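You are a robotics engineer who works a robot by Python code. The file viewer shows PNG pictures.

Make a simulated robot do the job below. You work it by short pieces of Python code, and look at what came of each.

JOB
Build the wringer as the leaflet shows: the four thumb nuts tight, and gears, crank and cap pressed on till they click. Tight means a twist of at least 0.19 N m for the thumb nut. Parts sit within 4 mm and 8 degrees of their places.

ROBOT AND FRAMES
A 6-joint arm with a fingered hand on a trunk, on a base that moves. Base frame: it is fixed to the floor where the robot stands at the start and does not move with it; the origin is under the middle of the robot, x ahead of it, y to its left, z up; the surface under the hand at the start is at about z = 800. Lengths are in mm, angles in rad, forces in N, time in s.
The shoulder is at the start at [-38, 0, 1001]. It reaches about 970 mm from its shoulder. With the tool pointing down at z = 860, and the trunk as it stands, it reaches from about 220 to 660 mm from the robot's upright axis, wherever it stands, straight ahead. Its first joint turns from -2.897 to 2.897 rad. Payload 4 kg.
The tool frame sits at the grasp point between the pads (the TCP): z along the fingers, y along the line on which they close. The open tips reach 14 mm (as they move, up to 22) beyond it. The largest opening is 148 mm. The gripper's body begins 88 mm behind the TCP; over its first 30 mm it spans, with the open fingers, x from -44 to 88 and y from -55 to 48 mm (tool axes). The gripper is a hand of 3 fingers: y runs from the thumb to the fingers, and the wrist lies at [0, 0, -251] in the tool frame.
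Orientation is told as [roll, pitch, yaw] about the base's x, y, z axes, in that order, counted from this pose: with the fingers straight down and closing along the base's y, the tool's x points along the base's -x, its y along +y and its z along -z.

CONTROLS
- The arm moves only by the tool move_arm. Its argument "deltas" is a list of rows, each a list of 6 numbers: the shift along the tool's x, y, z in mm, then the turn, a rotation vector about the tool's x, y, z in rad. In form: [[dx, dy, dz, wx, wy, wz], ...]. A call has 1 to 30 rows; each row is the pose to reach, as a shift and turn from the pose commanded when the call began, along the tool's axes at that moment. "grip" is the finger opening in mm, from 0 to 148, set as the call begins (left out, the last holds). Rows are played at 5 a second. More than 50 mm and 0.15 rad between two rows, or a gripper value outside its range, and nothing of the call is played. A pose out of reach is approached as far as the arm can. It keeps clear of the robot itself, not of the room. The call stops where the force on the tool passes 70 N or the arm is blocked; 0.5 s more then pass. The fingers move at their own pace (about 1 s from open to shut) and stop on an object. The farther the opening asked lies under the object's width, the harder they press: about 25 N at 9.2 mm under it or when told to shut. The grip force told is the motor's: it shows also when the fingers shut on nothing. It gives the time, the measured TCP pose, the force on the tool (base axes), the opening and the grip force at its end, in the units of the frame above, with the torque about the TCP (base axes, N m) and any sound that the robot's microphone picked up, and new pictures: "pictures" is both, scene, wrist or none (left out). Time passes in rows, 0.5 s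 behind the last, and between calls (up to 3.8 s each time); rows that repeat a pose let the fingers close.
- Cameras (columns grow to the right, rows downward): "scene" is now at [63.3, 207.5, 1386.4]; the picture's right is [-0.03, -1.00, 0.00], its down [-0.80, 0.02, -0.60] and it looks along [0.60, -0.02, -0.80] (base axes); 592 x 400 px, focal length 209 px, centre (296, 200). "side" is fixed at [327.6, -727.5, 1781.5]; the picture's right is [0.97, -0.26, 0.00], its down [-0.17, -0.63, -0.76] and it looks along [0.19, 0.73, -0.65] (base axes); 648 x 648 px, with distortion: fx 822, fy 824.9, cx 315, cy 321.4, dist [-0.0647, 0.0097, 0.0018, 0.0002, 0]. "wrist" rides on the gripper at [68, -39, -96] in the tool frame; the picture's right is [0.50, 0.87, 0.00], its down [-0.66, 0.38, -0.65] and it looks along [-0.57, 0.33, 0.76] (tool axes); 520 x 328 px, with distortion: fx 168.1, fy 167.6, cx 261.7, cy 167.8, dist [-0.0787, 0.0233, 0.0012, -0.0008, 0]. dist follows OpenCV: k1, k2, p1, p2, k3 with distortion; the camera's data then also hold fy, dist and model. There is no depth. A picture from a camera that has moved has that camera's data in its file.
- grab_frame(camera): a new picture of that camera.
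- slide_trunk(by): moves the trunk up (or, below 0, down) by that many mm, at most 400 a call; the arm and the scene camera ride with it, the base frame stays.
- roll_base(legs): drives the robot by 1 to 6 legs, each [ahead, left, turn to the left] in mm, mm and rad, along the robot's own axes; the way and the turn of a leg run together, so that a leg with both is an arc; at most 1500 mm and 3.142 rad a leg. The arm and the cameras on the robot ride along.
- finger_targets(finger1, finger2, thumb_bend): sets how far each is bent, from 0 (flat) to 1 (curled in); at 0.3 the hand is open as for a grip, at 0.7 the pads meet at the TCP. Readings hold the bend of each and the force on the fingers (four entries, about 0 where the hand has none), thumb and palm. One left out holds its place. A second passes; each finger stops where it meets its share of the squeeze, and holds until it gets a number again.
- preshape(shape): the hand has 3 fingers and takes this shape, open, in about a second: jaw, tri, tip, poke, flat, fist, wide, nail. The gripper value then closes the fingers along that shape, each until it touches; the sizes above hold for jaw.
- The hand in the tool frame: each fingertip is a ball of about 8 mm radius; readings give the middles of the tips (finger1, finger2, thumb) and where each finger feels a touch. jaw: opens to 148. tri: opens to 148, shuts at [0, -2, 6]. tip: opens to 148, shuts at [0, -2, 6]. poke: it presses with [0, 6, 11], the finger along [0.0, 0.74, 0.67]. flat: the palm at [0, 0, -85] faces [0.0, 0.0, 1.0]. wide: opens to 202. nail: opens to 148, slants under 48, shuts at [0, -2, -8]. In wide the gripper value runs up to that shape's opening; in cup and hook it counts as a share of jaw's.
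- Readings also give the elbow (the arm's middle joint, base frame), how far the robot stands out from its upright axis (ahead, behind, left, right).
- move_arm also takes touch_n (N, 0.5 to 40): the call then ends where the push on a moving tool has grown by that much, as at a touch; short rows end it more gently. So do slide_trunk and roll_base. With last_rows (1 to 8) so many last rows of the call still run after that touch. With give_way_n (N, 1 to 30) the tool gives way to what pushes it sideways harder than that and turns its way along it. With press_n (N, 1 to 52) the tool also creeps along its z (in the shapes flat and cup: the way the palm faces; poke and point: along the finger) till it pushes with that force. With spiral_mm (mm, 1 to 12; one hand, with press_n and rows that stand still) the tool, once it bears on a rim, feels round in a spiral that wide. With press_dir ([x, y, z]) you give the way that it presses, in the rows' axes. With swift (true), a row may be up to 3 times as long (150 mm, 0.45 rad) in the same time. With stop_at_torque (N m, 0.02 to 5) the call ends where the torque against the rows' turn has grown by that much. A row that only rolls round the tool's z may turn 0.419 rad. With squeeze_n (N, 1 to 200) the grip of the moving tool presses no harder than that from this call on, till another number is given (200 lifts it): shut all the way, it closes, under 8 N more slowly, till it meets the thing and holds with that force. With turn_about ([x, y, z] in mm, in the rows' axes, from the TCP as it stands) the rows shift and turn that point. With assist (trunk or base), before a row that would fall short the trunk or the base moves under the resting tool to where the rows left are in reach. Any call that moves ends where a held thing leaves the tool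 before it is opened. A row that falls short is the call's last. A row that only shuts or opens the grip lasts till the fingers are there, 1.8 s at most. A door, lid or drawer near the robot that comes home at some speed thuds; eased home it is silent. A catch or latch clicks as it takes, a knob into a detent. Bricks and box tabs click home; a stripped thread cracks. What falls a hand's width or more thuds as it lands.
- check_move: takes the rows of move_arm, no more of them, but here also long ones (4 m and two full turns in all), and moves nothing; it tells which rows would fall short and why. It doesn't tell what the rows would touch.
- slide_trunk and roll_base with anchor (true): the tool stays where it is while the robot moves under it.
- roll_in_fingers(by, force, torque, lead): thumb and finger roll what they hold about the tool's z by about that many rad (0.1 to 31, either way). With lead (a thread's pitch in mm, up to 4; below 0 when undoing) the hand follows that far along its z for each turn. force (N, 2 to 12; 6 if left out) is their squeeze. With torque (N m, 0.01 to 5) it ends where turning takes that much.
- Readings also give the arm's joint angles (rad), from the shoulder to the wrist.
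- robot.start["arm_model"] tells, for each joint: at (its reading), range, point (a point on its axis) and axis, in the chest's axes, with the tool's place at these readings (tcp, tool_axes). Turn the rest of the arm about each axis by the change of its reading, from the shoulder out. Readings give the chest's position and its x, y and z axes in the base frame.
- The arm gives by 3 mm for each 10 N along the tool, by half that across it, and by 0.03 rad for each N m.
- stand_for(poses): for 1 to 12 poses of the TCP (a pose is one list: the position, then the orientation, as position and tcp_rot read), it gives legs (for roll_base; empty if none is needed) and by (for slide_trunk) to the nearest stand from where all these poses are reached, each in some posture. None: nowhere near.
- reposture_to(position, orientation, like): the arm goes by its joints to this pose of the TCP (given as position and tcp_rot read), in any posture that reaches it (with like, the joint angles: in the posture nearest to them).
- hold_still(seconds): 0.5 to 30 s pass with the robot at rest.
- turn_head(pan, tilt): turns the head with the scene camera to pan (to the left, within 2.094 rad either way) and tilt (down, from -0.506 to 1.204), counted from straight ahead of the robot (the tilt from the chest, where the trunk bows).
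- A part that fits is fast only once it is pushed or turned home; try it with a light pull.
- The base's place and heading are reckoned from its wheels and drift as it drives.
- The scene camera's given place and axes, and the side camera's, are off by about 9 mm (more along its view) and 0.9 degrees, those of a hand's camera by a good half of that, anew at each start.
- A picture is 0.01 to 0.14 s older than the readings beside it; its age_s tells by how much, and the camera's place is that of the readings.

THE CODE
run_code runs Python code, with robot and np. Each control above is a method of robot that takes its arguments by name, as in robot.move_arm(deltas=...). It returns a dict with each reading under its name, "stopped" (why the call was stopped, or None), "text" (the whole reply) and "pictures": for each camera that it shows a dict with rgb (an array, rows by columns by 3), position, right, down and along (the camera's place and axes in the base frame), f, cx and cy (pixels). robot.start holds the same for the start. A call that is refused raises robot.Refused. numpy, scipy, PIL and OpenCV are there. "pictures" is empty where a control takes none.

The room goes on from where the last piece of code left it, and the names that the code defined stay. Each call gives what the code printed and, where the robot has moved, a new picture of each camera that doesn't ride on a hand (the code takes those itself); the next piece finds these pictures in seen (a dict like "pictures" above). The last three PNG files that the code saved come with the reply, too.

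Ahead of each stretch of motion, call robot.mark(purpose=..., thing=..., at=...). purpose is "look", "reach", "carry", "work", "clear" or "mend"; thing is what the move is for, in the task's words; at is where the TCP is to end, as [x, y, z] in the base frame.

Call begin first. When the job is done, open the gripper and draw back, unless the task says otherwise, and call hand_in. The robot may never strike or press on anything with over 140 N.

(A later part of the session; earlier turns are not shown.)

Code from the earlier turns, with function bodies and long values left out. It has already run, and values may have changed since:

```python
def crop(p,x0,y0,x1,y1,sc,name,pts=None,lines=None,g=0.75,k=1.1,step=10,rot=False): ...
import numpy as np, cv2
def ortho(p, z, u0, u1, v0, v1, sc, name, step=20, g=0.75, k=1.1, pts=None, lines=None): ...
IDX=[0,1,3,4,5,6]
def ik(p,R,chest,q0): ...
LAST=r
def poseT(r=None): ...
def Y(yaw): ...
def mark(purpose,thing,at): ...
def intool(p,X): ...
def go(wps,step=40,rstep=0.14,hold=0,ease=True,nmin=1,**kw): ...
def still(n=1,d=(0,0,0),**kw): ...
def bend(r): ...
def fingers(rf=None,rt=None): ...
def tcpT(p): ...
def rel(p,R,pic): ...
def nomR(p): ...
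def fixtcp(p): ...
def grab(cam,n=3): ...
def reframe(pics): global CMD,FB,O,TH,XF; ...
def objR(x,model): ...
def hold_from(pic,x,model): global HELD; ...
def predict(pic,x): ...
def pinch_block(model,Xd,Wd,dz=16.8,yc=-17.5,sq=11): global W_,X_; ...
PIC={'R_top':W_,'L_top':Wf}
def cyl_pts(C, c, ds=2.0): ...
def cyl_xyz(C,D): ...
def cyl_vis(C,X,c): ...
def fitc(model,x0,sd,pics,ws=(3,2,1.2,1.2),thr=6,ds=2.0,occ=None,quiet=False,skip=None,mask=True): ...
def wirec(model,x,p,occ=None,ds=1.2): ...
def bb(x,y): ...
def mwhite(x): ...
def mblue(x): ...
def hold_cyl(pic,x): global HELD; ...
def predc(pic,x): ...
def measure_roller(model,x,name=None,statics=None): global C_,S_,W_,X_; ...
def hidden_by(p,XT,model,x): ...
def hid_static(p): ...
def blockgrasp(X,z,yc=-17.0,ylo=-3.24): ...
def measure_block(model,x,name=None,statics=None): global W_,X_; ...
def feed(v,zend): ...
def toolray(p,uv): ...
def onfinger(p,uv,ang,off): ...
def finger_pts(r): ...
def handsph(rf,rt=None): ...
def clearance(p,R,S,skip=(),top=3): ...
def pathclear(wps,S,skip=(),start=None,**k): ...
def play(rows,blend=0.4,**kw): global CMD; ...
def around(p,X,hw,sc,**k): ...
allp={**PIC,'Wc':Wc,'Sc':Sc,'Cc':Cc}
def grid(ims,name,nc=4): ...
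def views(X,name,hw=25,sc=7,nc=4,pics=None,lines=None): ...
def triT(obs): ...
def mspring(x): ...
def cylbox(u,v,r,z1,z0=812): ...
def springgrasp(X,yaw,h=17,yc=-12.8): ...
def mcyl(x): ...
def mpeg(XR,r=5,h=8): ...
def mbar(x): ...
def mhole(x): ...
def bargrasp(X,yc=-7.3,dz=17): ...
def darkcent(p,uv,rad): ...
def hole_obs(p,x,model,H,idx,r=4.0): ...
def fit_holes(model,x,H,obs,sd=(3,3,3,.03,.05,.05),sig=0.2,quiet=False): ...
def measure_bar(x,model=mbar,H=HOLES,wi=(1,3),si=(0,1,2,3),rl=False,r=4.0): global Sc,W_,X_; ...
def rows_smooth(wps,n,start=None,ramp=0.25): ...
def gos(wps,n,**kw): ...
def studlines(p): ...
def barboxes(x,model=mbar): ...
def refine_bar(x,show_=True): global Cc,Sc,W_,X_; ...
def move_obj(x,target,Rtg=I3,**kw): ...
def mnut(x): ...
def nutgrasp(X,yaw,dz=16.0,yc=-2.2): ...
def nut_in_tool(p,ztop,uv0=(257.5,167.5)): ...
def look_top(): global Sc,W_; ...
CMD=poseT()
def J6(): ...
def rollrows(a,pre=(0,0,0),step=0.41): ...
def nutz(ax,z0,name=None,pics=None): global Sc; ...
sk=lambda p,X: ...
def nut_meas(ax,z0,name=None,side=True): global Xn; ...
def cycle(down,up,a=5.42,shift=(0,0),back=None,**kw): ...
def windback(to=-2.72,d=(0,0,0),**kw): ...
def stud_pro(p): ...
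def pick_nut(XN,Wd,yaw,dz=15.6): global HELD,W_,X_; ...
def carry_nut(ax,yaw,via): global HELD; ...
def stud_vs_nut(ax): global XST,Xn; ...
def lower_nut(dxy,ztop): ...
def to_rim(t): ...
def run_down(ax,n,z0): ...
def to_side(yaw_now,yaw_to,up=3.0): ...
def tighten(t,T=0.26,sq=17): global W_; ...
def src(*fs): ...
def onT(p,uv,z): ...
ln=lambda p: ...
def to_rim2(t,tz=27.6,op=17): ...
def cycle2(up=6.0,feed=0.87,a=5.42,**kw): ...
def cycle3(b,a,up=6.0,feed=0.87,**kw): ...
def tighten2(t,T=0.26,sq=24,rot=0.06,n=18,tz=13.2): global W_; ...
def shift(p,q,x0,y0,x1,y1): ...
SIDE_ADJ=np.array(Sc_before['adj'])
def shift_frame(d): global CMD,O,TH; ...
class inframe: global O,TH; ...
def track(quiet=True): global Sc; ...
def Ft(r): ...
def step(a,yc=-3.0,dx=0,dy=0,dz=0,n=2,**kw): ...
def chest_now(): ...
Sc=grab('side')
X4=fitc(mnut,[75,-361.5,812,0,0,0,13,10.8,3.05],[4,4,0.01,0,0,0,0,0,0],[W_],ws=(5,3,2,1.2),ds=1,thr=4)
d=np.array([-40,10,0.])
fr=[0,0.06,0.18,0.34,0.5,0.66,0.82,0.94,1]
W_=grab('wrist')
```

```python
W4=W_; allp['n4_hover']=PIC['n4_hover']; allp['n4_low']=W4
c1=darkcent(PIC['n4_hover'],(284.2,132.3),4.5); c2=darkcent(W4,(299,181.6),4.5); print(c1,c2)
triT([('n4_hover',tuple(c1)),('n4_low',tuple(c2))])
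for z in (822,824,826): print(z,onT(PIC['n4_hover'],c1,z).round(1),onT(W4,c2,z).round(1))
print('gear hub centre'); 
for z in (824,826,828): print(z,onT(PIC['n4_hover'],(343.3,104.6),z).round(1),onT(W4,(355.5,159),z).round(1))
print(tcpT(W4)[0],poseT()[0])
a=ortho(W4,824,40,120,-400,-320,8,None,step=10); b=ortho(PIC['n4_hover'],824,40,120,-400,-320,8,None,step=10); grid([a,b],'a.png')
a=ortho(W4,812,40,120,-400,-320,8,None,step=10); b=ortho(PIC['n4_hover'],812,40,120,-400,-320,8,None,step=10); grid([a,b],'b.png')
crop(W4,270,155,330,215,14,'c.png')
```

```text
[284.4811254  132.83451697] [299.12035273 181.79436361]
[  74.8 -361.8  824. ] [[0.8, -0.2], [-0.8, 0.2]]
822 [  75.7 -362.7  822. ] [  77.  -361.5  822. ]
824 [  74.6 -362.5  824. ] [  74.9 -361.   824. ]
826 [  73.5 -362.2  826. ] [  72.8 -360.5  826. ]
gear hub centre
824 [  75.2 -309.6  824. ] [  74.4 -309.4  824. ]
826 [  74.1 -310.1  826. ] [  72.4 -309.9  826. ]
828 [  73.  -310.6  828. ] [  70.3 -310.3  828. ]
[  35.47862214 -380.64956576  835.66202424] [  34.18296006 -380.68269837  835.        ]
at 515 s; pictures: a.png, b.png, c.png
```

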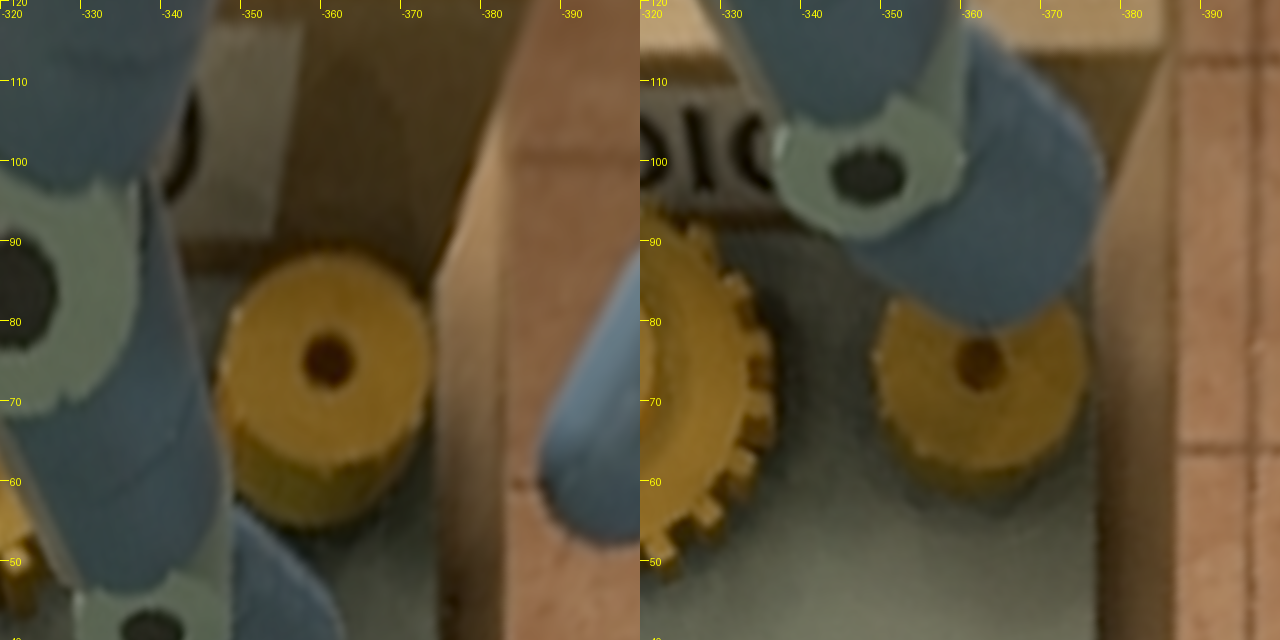

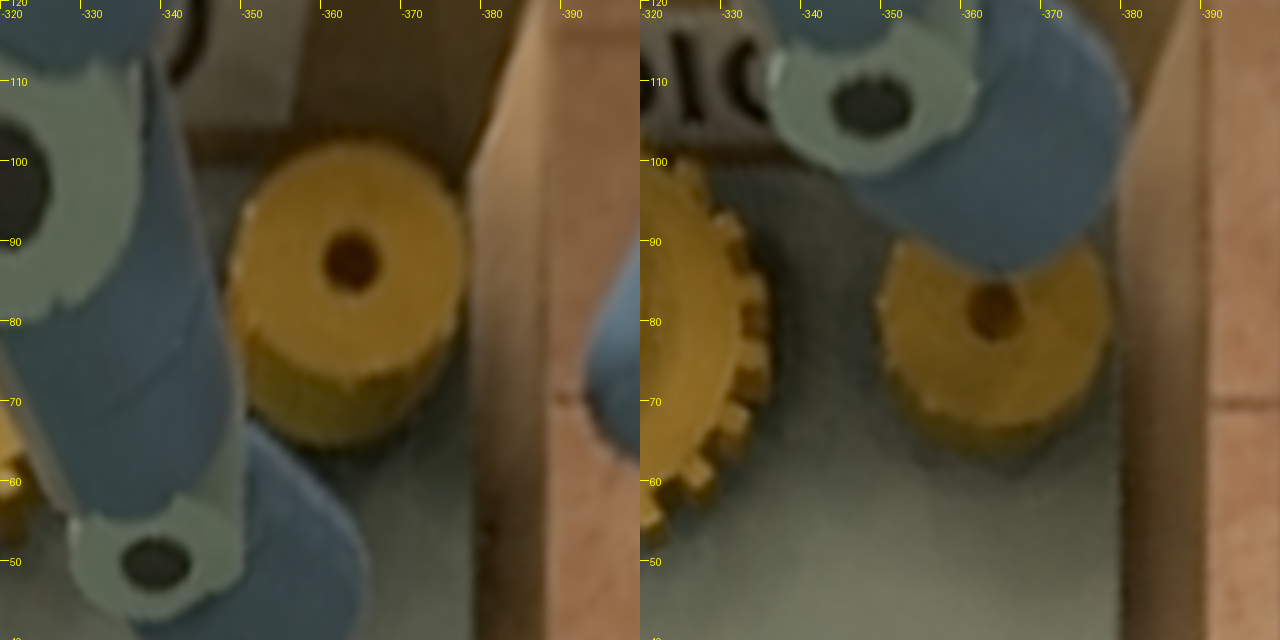

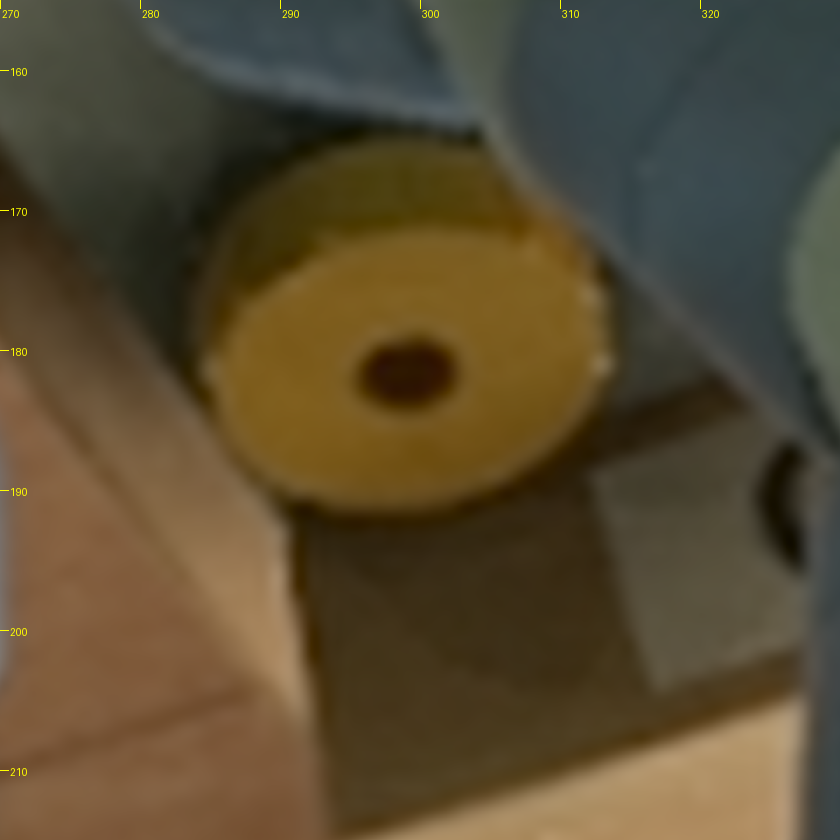

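```python
nut0=np.array([74.7,-361.3])
tipo=(Y(-1.05)@np.array([24.3,13.6,6]))[:2]; print(tipo)
pW,_=tcpT(W4); tip0=pW[:2]+tipo; print('tip now',tip0)
tp=np.array([tip0,[44,-376],[60,-388],[77,-390],[86.5,-385],[88,-377],[88,-369],[86,-363.5],[79,-360.5],[68,-358.5],[57,-357]])
from scipy.interpolate import PchipInterpolator as PI
s=np.r_[0,np.cumsum(np.linalg.norm(np.diff(tp,axis=0),axis=1))]; sp=PI(s,tp)
def sim(n,k=0.22,rho=21.8):
    n=n.copy(); P=sp(np.linspace(0,s[-1],800)); mg=99; mv=99
    for a,b in zip(P[:-1],P[1:]):
        d=n-b; L=np.linalg.norm(d)
        if L<rho:
            e=d/L; tt=np.array([-e[1],e[0]]); n=b+e*rho+tt*k*((b-a)@tt)
        mg=min(mg,np.linalg.norm(n-[74.5,-309.7])-39.6)
    return n.round(1),round(mg,1)
for e in([0,0],[2,0],[-2,0],[0,2],[0,-2]):
    print(e,sim(nut0+e),sim(nut0+e,0.05),sim(nut0+e,0.4))
cn=chest_now()
for t_ in tp[3:6]:
    q,e=ik(np.r_[t_-tipo,835],Y(-1.05),cn,np.array(LAST['joint angles'])); print(q[IDX].round(2),e)
```

```text
[-0.2940206  27.84535063]
tip now [  35.18460155 -352.80421513]
[0, 0] (array([  46.7, -337.8]), np.float64(-0.1)) (array([  43.8, -339.6]), np.float64(3.2)) (array([  47.6, -337.3]), np.float64(-1.9))
[2, 0] (array([  53. , -335.6]), np.float64(-6.0)) (array([  51.6, -335.9]), np.float64(-4.8)) (array([  52.7, -335.6]), np.float64(-6.1))
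[-2, 0] (array([  41.4, -341.8]), np.float64(4.5)) (array([  38.3, -345.8]), np.float64(7.4)) (array([  43. , -340.3]), np.float64(1.9))
[0, 2] (array([  49.7, -336.5]), np.float64(-3.1)) (array([  48.8, -336.8]), np.float64(-2.2)) (array([  49.2, -336.6]), np.float64(-3.3))
[0, -2] (array([  43.8, -339.6]), np.float64(2.5)) (array([  39.4, -344.1]), np.float64(6.7)) (array([  46.2, -338.1]), np.float64(-0.7))
[ 0.46  0.98  0.61  0.09  1.38 -0.99] 0.0002895696786663407
[ 0.45  1.03  0.5   0.09  1.43 -0.98] 0.005385299316784138
[ 0.44  1.01  0.54  0.08  1.41 -0.97] 0.002106340554087152
at 515 s; pictures: none, as the robot has not moved
```

```python
best=[]
for v1 in(-362,-359,-356,-353):
  for v2 in(-358,-354,-350,-346):
    for u2 in (52,):
        tp=np.array([tip0,[44,-376],[60,-388],[77,-390],[86.5,-385],[88,-377],[88,(v1-377)/2],[86.5,v1],[79,v1+(v2-v1)*.35],[66,v1+(v2-v1)*.7],[u2,v2]])
        s=np.r_[0,np.cumsum(np.linalg.norm(np.diff(tp,axis=0),axis=1))]; sp=PI(s,tp)
        R_=[sim(nut0+e,k) for e in([0,0],[1.5,0],[-1.5,0],[0,1.5],[0,-1.5]) for k in(0.1,0.3)]
        P=np.array([r_[0] for r_ in R_]); print(v1,v2,'u',P[:,0].min(),P[:,0].max(),'v',P[:,1].min(),P[:,1].max(),'gear',min(r_[1] for r_ in R_))
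```

```text
-362 -358 u 38.4 50.3 v -340.9 -336.3 gear -4.1
-362 -354 u 33.2 47.7 v -342.9 -332.6 gear -4.6
-362 -350 u 30.4 44.5 v -347.3 -329.5 gear -4.7
-362 -346 u 30.3 41.0 v -352.4 -327.2 gear -4.8
-359 -358 u 35.3 48.7 v -344.0 -336.5 gear -3.3
-359 -354 u 31.2 45.9 v -347.5 -333.1 gear -3.7
-359 -350 u 30.2 42.7 v -352.6 -330.3 gear -4.0
-359 -346 u 30.4 39.1 v -356.8 -328.4 gear -4.2
-356 -358 u 32.6 47.2 v -348.0 -336.7 gear -2.9
-356 -354 u 30.3 44.2 v -352.5 -333.6 gear -3.3
-356 -350 u 30.2 40.8 v -357.4 -331.3 gear -3.6
-356 -346 u 30.3 37.4 v -360.4 -329.8 gear -3.9
-353 -358 u 30.9 45.6 v -352.6 -337.2 gear -3.6
-353 -354 u 30.2 42.4 v -357.5 -334.4 gear -3.6
-353 -350 u 30.3 39.1 v -361.6 -332.4 gear -3.8
-353 -346 u 30.2 38.6 v -363.2 -331.5 gear -4.1
at 515 s; pictures: none, as the robot has not moved
```

```python
tp=np.array([[44,-376],[60,-388],[77,-390],[86,-385],[87.5,-377],[87.5,-368],[87.5,-358]])
off=CMD[0]-pW; print(off)
wps=[(np.r_[t_-tipo,835.0]+off,CMD[1]) for t_ in tp]
mark('mend','thumb nut',wps[-1][0])
r=go(wps,step=8,touch_n=4,blend=0)
W_=grab('wrist'); crop(W_,220,80,380,200,6,'a.png')
X4=fitc(mnut,[67,-355,813.5,0,0,0,13.2,10.8,3.05],[5,5,0.01,0,0,0,0,0,0],[W_],ws=(6,4,3,2,1.2),ds=1,thr=4)
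crop(W_,220,80,380,200,6,'a.png',lines=wirec(mnut,X4,W_)); print('tip',tcpT(W_)[0][:2]+tipo)
```

```text
[-1.29566209 -0.03313261 -0.66202424]
t 519.6 T [  88.3 -386.7  836.1] rpy [-0.003 -0.001 -1.055] F [0. 0. 0.] M [-0.01 -0.02  0.01] open 39.5 gf 0.0 stop None
   tips [[24.8, 13.5, 6.0], [-22.7, 14.2, 5.2], [0.1, -26.7, 5.0]] bend [0.6, 0.6, 0.59] ff [0.1, 0.0, 0.0, 0.1, 0.0, 0.1] q [ 0.41  0.96  0.65  0.08  1.36 -0.94]
    joints allow a turn about the tool's z of [3.84, -1.92]
fit [  67.801 -353.595  813.5      0.       0.       0.      13.2     10.8      3.05 ] 
  sd [0.131 0.161 0.01  0.    0.    0.    0.    0.    0.   ] n [92] rms 0.26
tip [  86.19296824 -359.00875545]
at 520 s; pictures: scene, side, a.png
```

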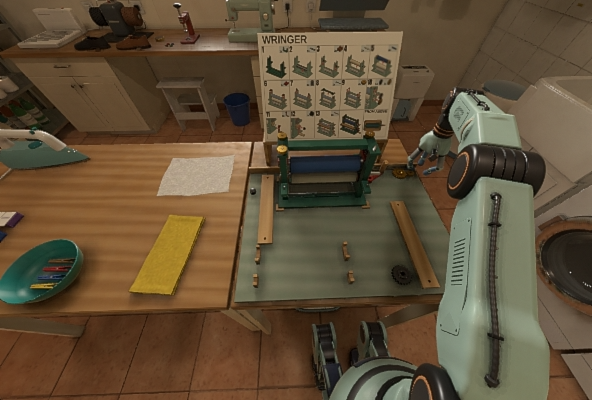

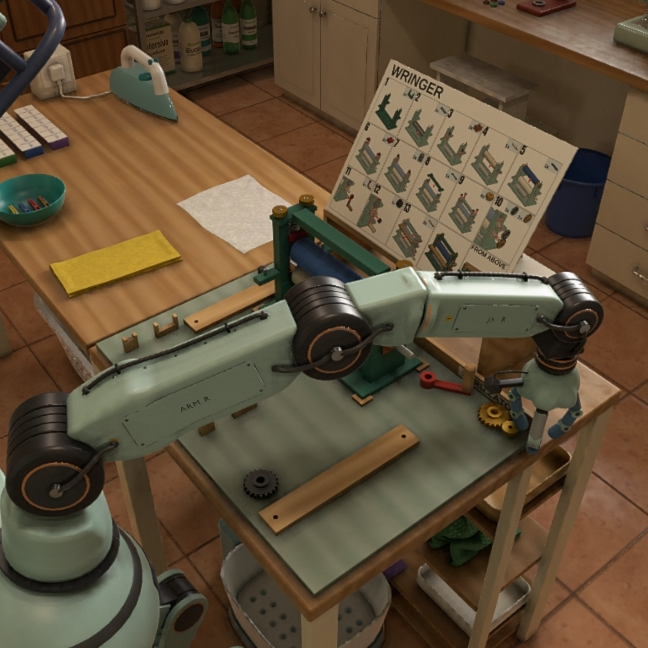

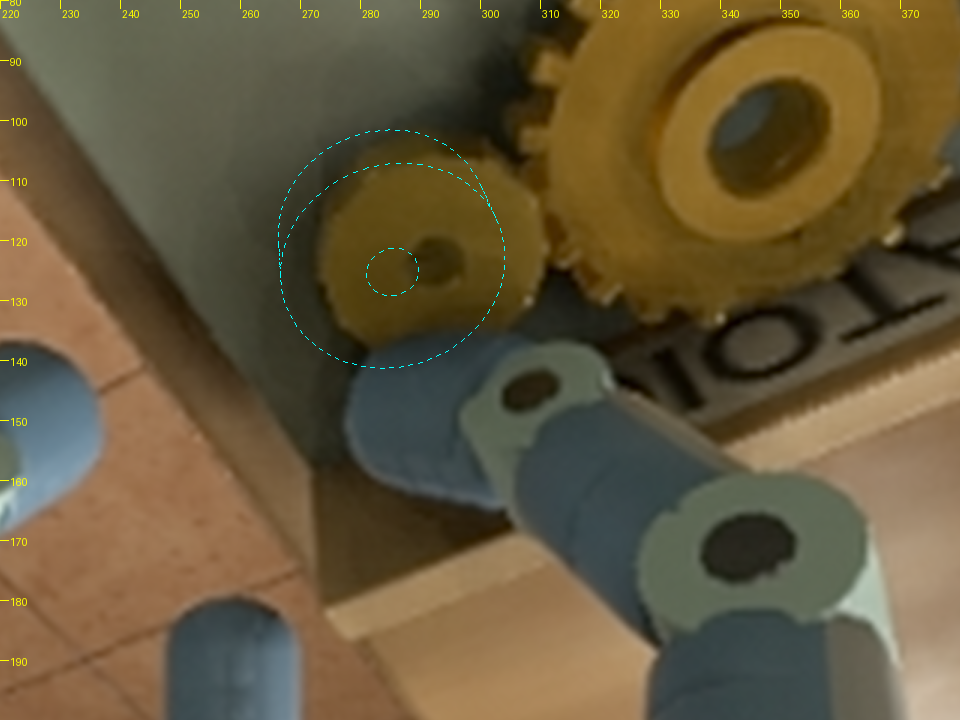

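```python
X4=fitc(mnut,[68.3,-348.5,813.5,0,0,0,13.2,10.8,3.05],[3,3,0.01,0,0,0,0,0,0],[W_],ws=(3,2,1.2),ds=1,thr=4)
nut0=X4[:2].copy(); pW,_=tcpT(W_); tip0=pW[:2]+tipo
for v1,v2 in[(-347,-347),(-346,-347),(-345,-346),(-345,-348),(-344,-346)]:
    tp=np.array([tip0,[88,-354],[87.5,v1-1],[83,v1+.3],[70,(v1+v2)/2],[54,v2]])
    s=np.r_[0,np.cumsum(np.linalg.norm(np.diff(tp,axis=0),axis=1))]; sp=PI(s,tp)
    R_=[sim(nut0+e,k,21.3) for e in([0,0],[1.,0],[-1.,0],[0,1.],[0,-1.]) for k in(0.1,0.3)]
    P=np.array([r_[0] for r_ in R_]); print(v1,v2,'u',P[:,0].min(),P[:,0].max(),'v',P[:,1].min(),P[:,1].max(),'gear',min(r_[1] for r_ in R_))
```

```text
fit [  69.244 -348.979  813.5      0.       0.       0.      13.2     10.8      3.05 ] 
  sd [0.074 0.058 0.01  0.    0.    0.    0.    0.    0.   ] n [142] rms 0.35
-347 -347 u 32.7 35.8 v -351.6 -335.9 gear -5.1
-346 -347 u 32.7 35.4 v -353.5 -336.7 gear -5.4
-345 -346 u 32.7 35.1 v -355.8 -337.5 gear -5.7
-345 -348 u 32.7 35.5 v -354.7 -337.5 gear -5.7
-344 -346 u 32.7 36.1 v -357.5 -338.3 gear -5.9
at 520 s; pictures: none, as the robot has not moved
```

```python
v1,v2=-346,-347
tp=np.array([[88,-354],[87.5,v1-1],[83,v1+.3],[70,(v1+v2)/2],[54,v2]])
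off=(CMD[0]-pW)*0.6+0.4*(CMD[0]-poseT()[0]); print(off)
wps=[(np.r_[t_-tipo+off[:2],CMD[0][2]],CMD[1]) for t_ in tp]
r=go(wps,step=6,touch_n=4,blend=0)
W_=grab('wrist'); crop(W_,220,80,380,200,6,'a.png'); print('tip',tcpT(W_)[0][:2]+tipo)
```

```text
[-0.69734102  0.93052032 -1.57920661]
t 522.0 T [  54.2 -373.9  835.9] rpy [-0.001 -0.001 -1.055] F [0.2 0.  0.1] M [0.01 0.05 0.04] open 38.4 gf 0.1 stop None
   tips [[22.2, 14.4, 5.5], [-23.0, 13.4, 6.0], [0.1, -26.7, 5.0]] bend [0.6, 0.6, 0.59] ff [0.5, 0.1, 0.0, 0.0, 0.0, 0.1] q [ 0.42  0.79  0.98  0.08  1.19 -0.96]
    touch [[27.2, 8.2, 10.3], None, None]
    joints allow a turn about the tool's z of [3.84, -1.92]
tip [  53.97559405 -345.00583741]
at 522 s; pictures: scene, side, a.png
```

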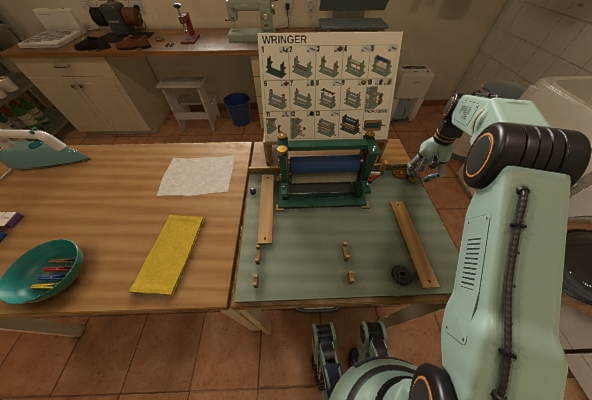

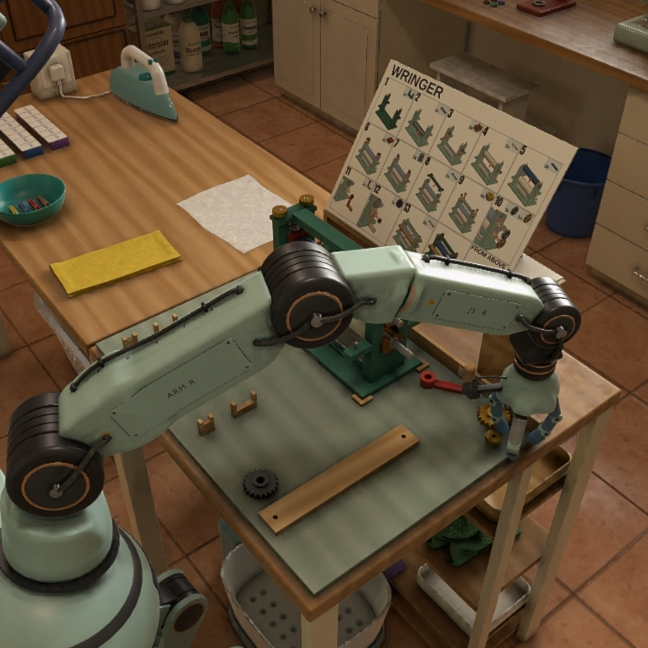

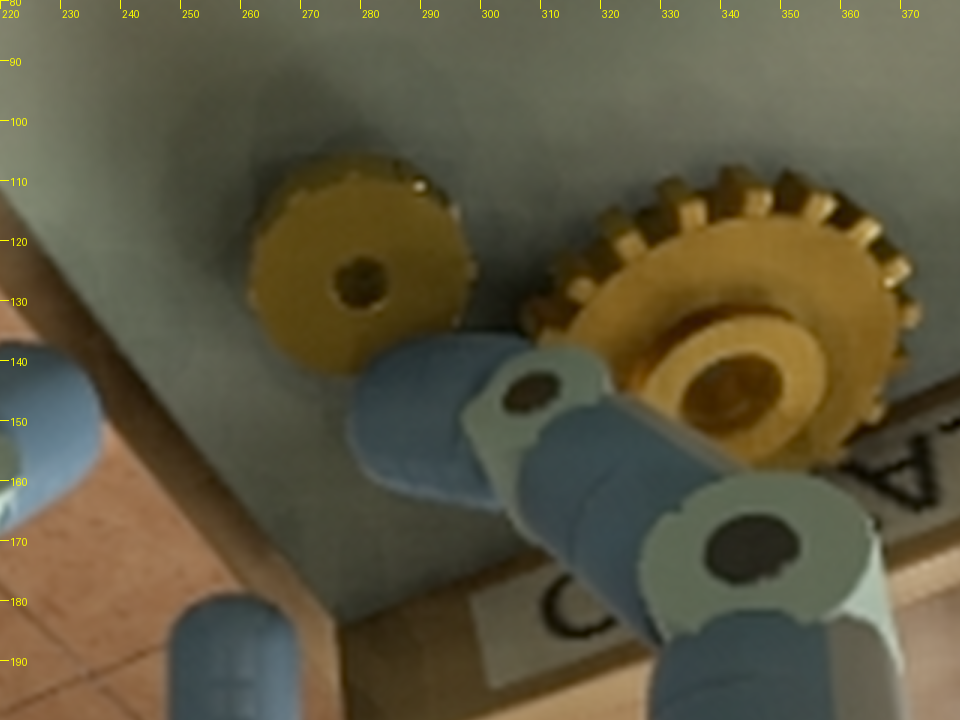

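```python
X4=fitc(mnut,[35,-342,813.5,0,0,0,13.2,10.8,3.05],[5,5,0.01,0,0,0,0,0,0],[W_],ws=(6,4,3,2,1.2),ds=1,thr=4)
crop(W_,240,90,330,170,6,'b.png',lines=wirec(mnut,X4,W_))
c1=darkcent(W_,(280,127),5.5); print(onT(W_,c1,824.3))
Wd=W_; allp['n4_out']=W_
XN=np.r_[onT(W_,c1,824.3)[:2]+[0.6,-0.3],812,0,0,0,13,10.8,3.05]
pg,Rg=nutgrasp(XN,-0.88,15.6,-0.6)
print(clearance(pg,Rg,handsph(27.3),('mat','n4'),3))
if np.hypot(*(XN[:2]-X4[:2]))<2.5:
    mark('reach','thumb nut',pg)
    r=go([(CMD[0]+[1.5,1,8],CMD[1]),rel(pg+[2,-5,17],Rg,Wd),rel(pg+[0,0,15],Rg,Wd)],step=12,ease=False,blend=0)
    W_=grab('wrist'); Wd=W_
    XN=fitc(mnut,XN,[3,3,0.01,0,0,0,0,0,0],[W_],ws=(4,3,2,1.2),ds=1,thr=4); print(intool(W_,XN[:3]))
    crop(W_,200,100,380,220,6,'a.png',lines=wirec(mnut,XN,W_))
```

```text
fit [  35.978 -343.847  813.5      0.       0.       0.      13.2     10.8      3.05 ] 
  sd [0.074 0.061 0.01  0.    0.    0.    0.    0.    0.   ] n [152] rms 0.3
[  35.85429156 -343.61886903  824.3       ]
[(8.9, 'gold', [24.0, 14.0, 6.0]), (10.2, 'wall', [-40.0, 23.0, -21.0]), (31.9, 'crank', [40.0, 23.0, -21.0])]
t 523.3 T [  37.2 -345.4  841.4] rpy [ 0.003 -0.002 -0.878] F [ 0.3 -0.7 -0.1] M [-0.02  0.01 -0.01] open 38.4 gf 0.1 stop None
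   tips [[22.9, 12.6, 4.9], [-23.0, 13.4, 6.0], [0.1, -26.7, 5.0]] bend [0.6, 0.6, 0.59] ff [0.1, 0.0, 0.1, 0.0, 0.1, 0.0] q [ 0.39  0.69  1.16  0.09  1.11 -1.11]
    joints allow a turn about the tool's z of [4.014, -1.745]
fit [  35.23  -344.097  812.       0.       0.       0.      13.      10.8      3.05 ] 
  sd [0.088 0.087 0.01  0.    0.    0.    0.    0.    0.   ] n [137] rms 0.28
[ 0.06349448 -0.03154707 27.90307556]
at 523 s; pictures: scene, side, b.png, a.png
```

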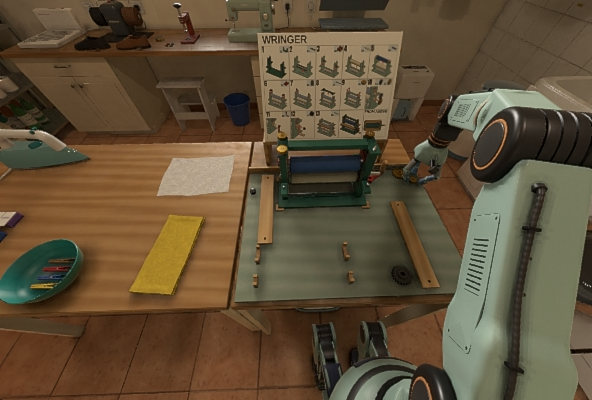

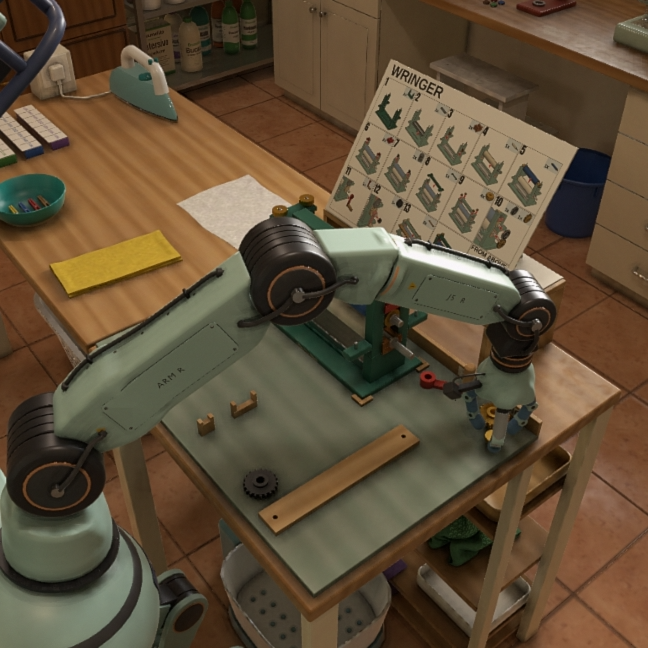

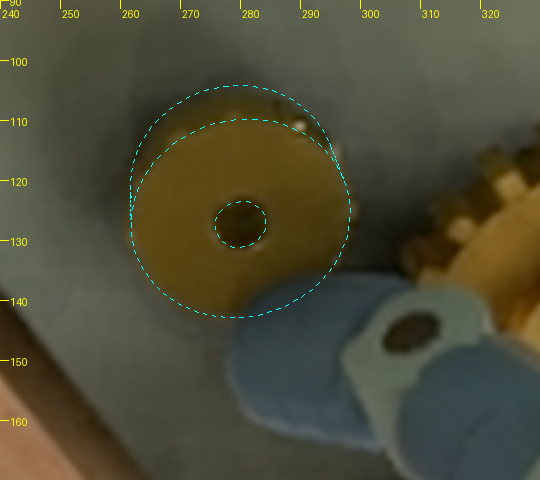

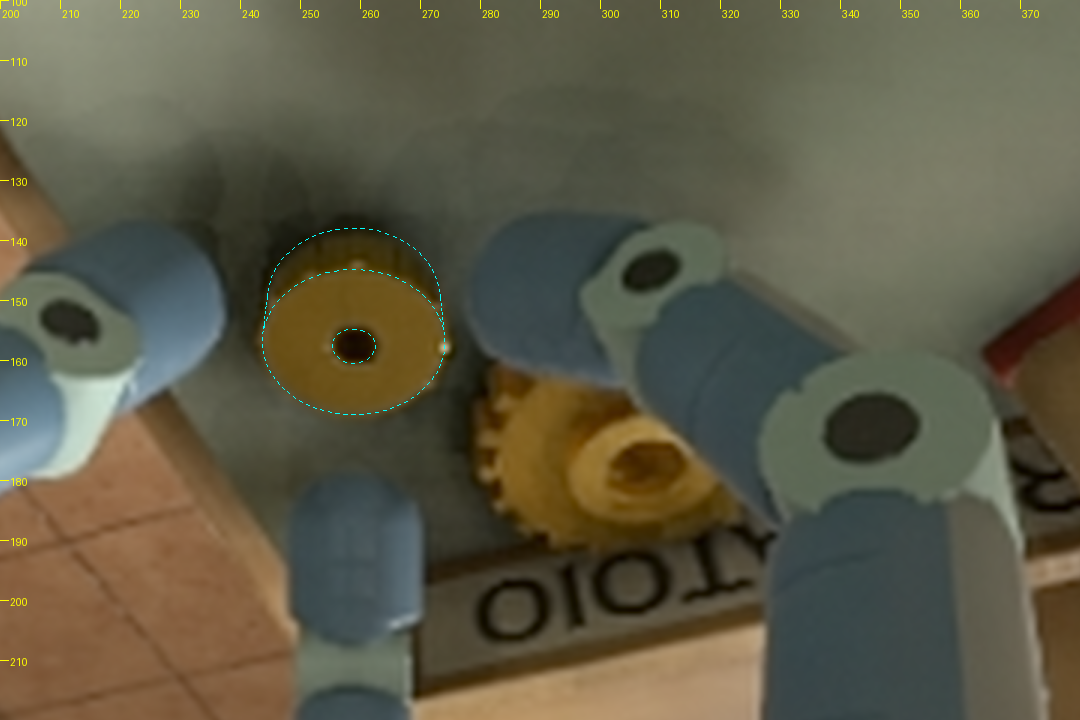

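```python
r=play([[0,0.4,d,0,0,0] for d in(4,8,11,12.6)],touch_n=3,blend=0)
W_=grab('wrist')
X_=fitc(mnut,XN,[3,3,0.01,0,0,0,0,0,0],[W_],ws=(4,3,2,1.2),ds=1,thr=4,quiet=True); t=intool(W_,X_[:3]); print('nut in tool',t)
if max(r['finger forces'])<0.3 and t[2]>15.8: r=still(3,d=(0,0,15.3-t[2]),grip=8,squeeze_n=8)
else: r=still(1,grip=8,squeeze_n=8)
W_=grab('wrist'); c,Xt=nut_in_tool(W_,3.0); print(c,Xt)
crop(W_,180,100,340,240,5,'c.png')
```

```text
t 524.4 T [  37.1 -343.4  828.1] rpy [ 0.001  0.    -0.878] F [0.1 0.6 0. ] M [-0.01  0.    0.  ] open 38.4 gf 0.0 stop None
   tips [[22.9, 12.6, 4.9], [-23.0, 13.4, 6.0], [0.1, -26.7, 5.0]] bend [0.6, 0.6, 0.59] ff [0.1, 0.0, 0.0, 0.0, 0.0, 0.0] q [ 0.39  0.71  1.16  0.09  1.09 -1.11]
    joints allow a turn about the tool's z of [4.014, -1.745]
nut in tool [-0.6129761  -0.82018234 17.68309565]
t 525.5 T [  37.  -345.6  825.9] rpy [ 0.001  0.    -0.878] F [1.5 0.1 0.7] M [-0.04  0.01 -0.03] open 24.5 gf 7.5 stop None
   tips [[16.0, 9.7, 5.0], [-14.8, 9.2, 5.0], [-0.5, -19.6, 4.7]] bend [0.64, 0.65, 0.63] ff [7.6, 5.3, 0.0, 0.0, 8.4, 0.0] q [ 0.38  0.71  1.16  0.09  1.08 -1.11]
    mean force [0.79, 0.23, 3.04]
    touch [[12.4, 7.4, 6.3], [-10.1, 5.0, 4.7], [1.0, -15.4, 7.6]]
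    joints allow a turn about the tool's z of [4.014, -1.745]
[257.45684489 167.74544531] [ 0.17211335 -1.31915011  3.        ]
at 525 s; pictures: scene, side, c.png
```

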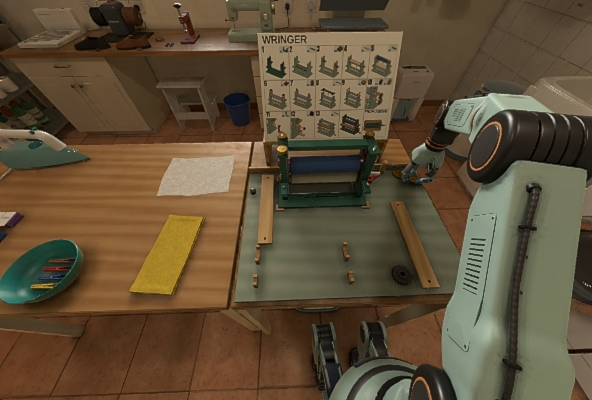

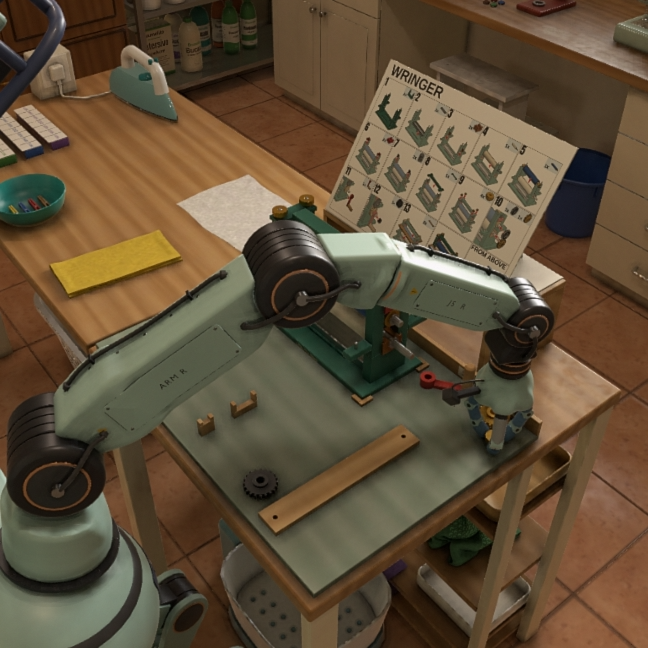

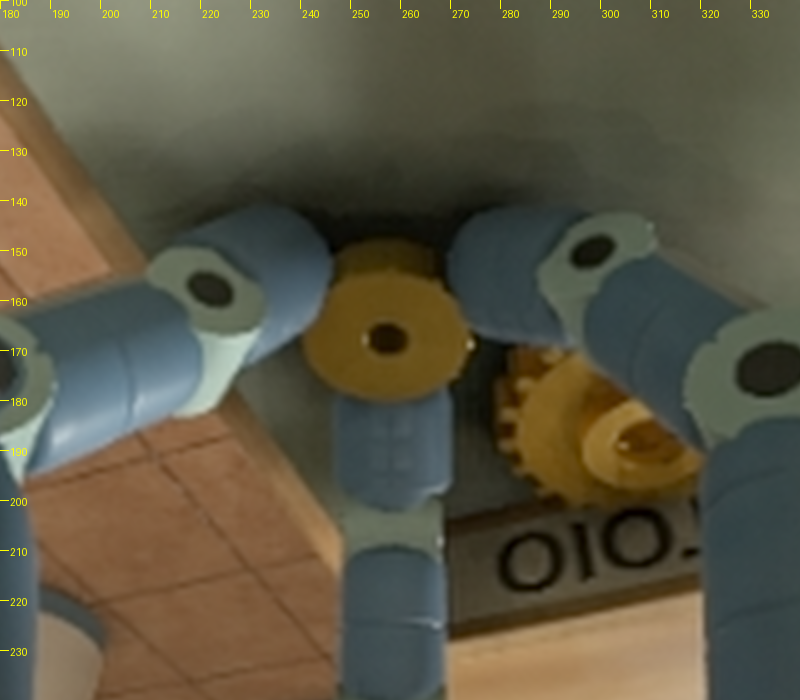

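```python
ax=np.array([-28.4,-124.9])
via=[([20,-320,950],Y(-0.2)),([-12,-225,1062],Y(0.6))]
r=carry_nut(ax,1.13,via)
xp=stud_vs_nut(ax); print(J6())
```

```text
(18, [(10.3, 'stud-1-1', [-30.0, -124.0, 1058.0]), (10.4, 'gold', [37.0, -345.0, 842.0]), (22.4, 'stud-1-1', [-25.0, -153.0, 1070.0])], (10.3, 'stud-1-1', [-30.0, -124.0, 1058.0]))
t 529.4 T [ -30.1 -123.5 1058.5] rpy [ 0.001 -0.005  1.131] F [-0.1 -0.8  0.4] M [-0.01  0.03  0.01] open 24.3 gf 8.2 stop None
   tips [[16.3, 8.7, 5.5], [-15.8, 8.8, 6.1], [-0.5, -19.6, 4.7]] bend [0.65, 0.65, 0.63] ff [6.1, 3.4, 0.1, 0.0, 7.5, 0.0] q [ 0.02  0.2   1.34  0.01  1.4  -2.73]
    touch [[10.7, 6.1, 4.8], [-11.2, 5.3, 5.8], [1.0, -14.1, 5.4]]
    joints allow a turn about the tool's z of [5.585, -0.175]
reloc n 772 rms 0.36 dTCP [0.27 0.63 1.18] drot [-0.0046 -0.0007 -0.0005]
reloc n 1301 rms 0.32 dTCP [ 0.29 -0.28  0.77] drot [-0.0005 -0.0003 -0.0005]
hole px [257.52991959 168.52325527]
fit [ -29.108 -125.338 1019.       0.       0.       0.       2.9     14.5  ] 
  sd [0.124 0.258 0.    0.    0.    0.    0.    0.   ] n [67, 80] rms 0.29
pred [ -29.88 -124.11 1047.15]
fit [ -29.184 -124.451 1047.678    0.       0.015    0.003   13.      10.8      3.05 ] 
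  sd [0.149 0.353 0.349 0.    0.01  0.013 0.    0.    0.   ] n [86, 54] rms 0.33
[-0.08031032 -1.88357117 12.77691276]
-2.73
at 529 s; pictures: scene, side, a.png, b.png
```

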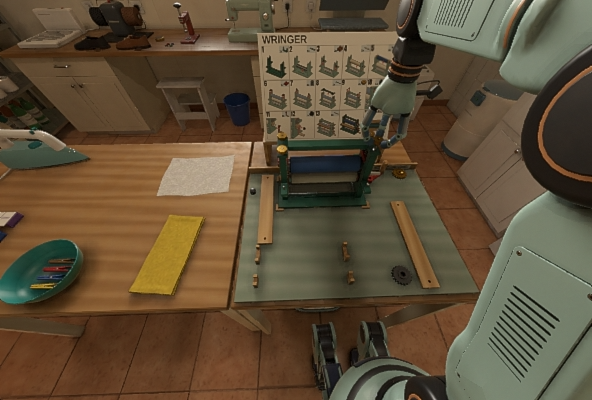

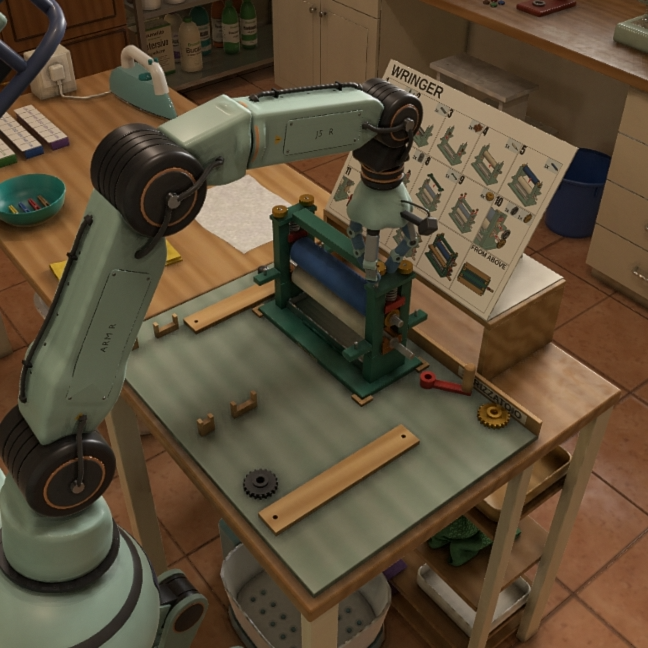

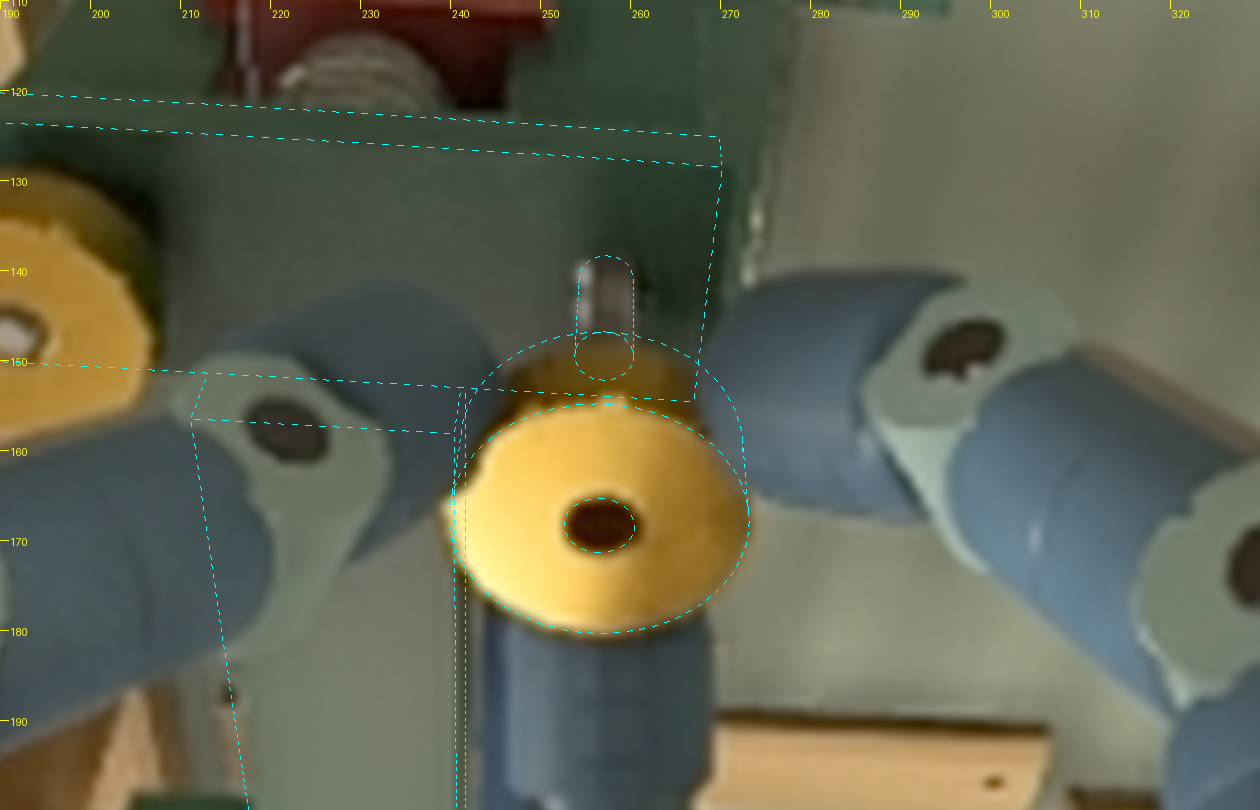

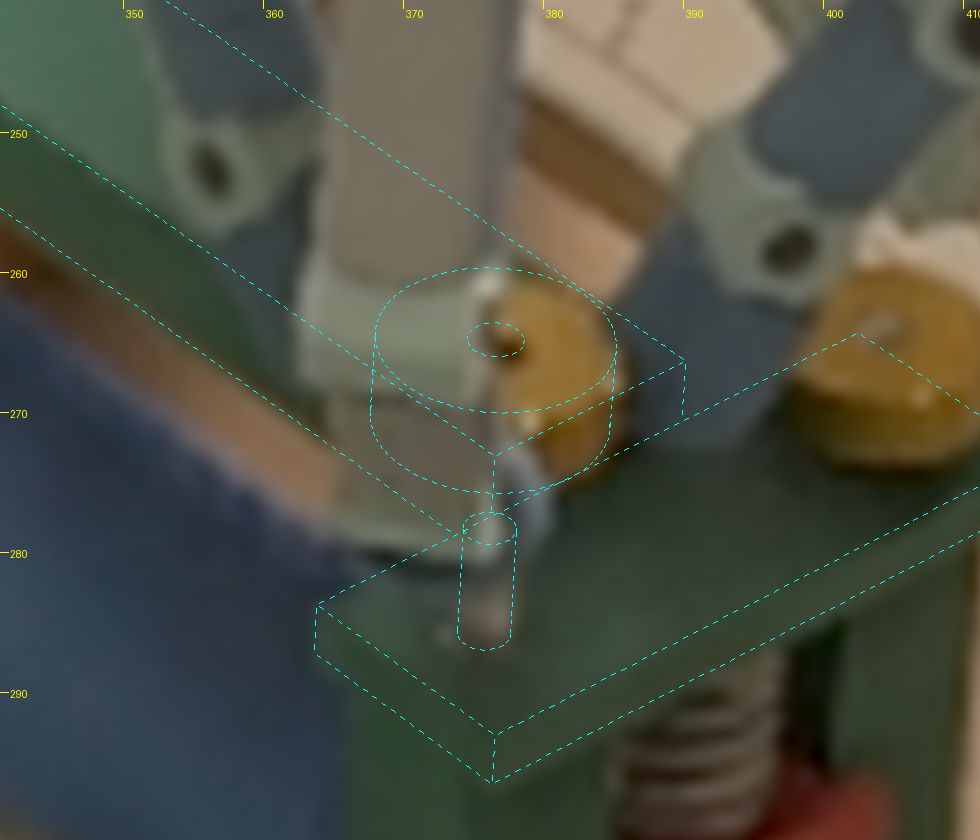

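```python
D=1047.4-1034.5; dxy=np.array([0.0,-0.7])
ds=[D*.35,D*.7,D-1.2]+list(D+np.arange(0,4,1.3))+list(D+np.array([5.2,6.5,7.8,9,10,11]))
r=play([np.r_[CMD[1].T@np.array([*(dxy*min(1,(i+1)/2)),-d]),0,0,0] for i,d in enumerate(ds)],touch_n=4,blend=0)
look_top()
c,Xt=nut_in_tool(W_,2.5); p,Rt=tcpT(W_); xp=np.r_[p+Rt@(Xt+[0,0,10.8]),0,0,0,13,10.8,3.05]; print('pred',xp[:3].round(2),c)
Xn=fitc(mnut,xp,[1,1,1.5,0,.02,.02,0,0,0],[W_,Sc],ws=(2,1.5,1.2),ds=1,thr=4); print(intool(W_,Xn[:3]),Ft(r))
crop(W_,180,110,330,200,7,'a.png',lines=ln(W_))
```

```text
t 532.4 T [ -28.5 -123.7 1038.4] rpy [ 0.001 -0.007  1.132] F [ 0.4 -0.3  1.2] M [0.03 0.01 0.02] open 24.2 gf 8.1 stop stopped in row 13: the force on the tool changed by as much as was asked; the commanded pose now lies on the row's line, as far along as the tool got
   tips [[16.3, 8.7, 5.5], [-15.8, 8.8, 6.1], [-0.5, -19.6, 4.7]] bend [0.65, 0.65, 0.63] ff [6.6, 4.0, 0.0, 0.0, 8.1, 0.1] q [ 0.03  0.21  1.39  0.01  1.35 -2.73]
    touch [[10.7, 6.6, 4.7], [-10.8, 5.2, 6.6], [1.5, -14.5, 4.3]]
    joints allow a turn about the tool's z of [5.585, -0.175]
    stopped in row 13 the force on the tool changed by as much as was asked; the commanded pose now lies on the row's line, as far along as the tool got
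reloc n 729 rms 0.35 dTCP [0.77 1.03 1.46] drot [-0.0031 -0.0008 -0.0011]
reloc n 1300 rms 0.32 dTCP [ 0.23 -0.35  0.9 ] drot [-0.0006 -0.0002 -0.0006]
pred [ -29.72 -123.44 1027.48] [257.6973513  169.82267991]
fit [ -28.922 -123.752 1027.241    0.       0.026    0.004   13.      10.8      3.05 ] 
  sd [0.149 0.335 0.327 0.    0.01  0.013 0.    0.    0.   ] n [84, 48] rms 0.29
[-1.29802751 -1.18675104 13.54003582] [ 0.1 -0.5 -1.2]
at 532 s; pictures: scene, side, a.png
```

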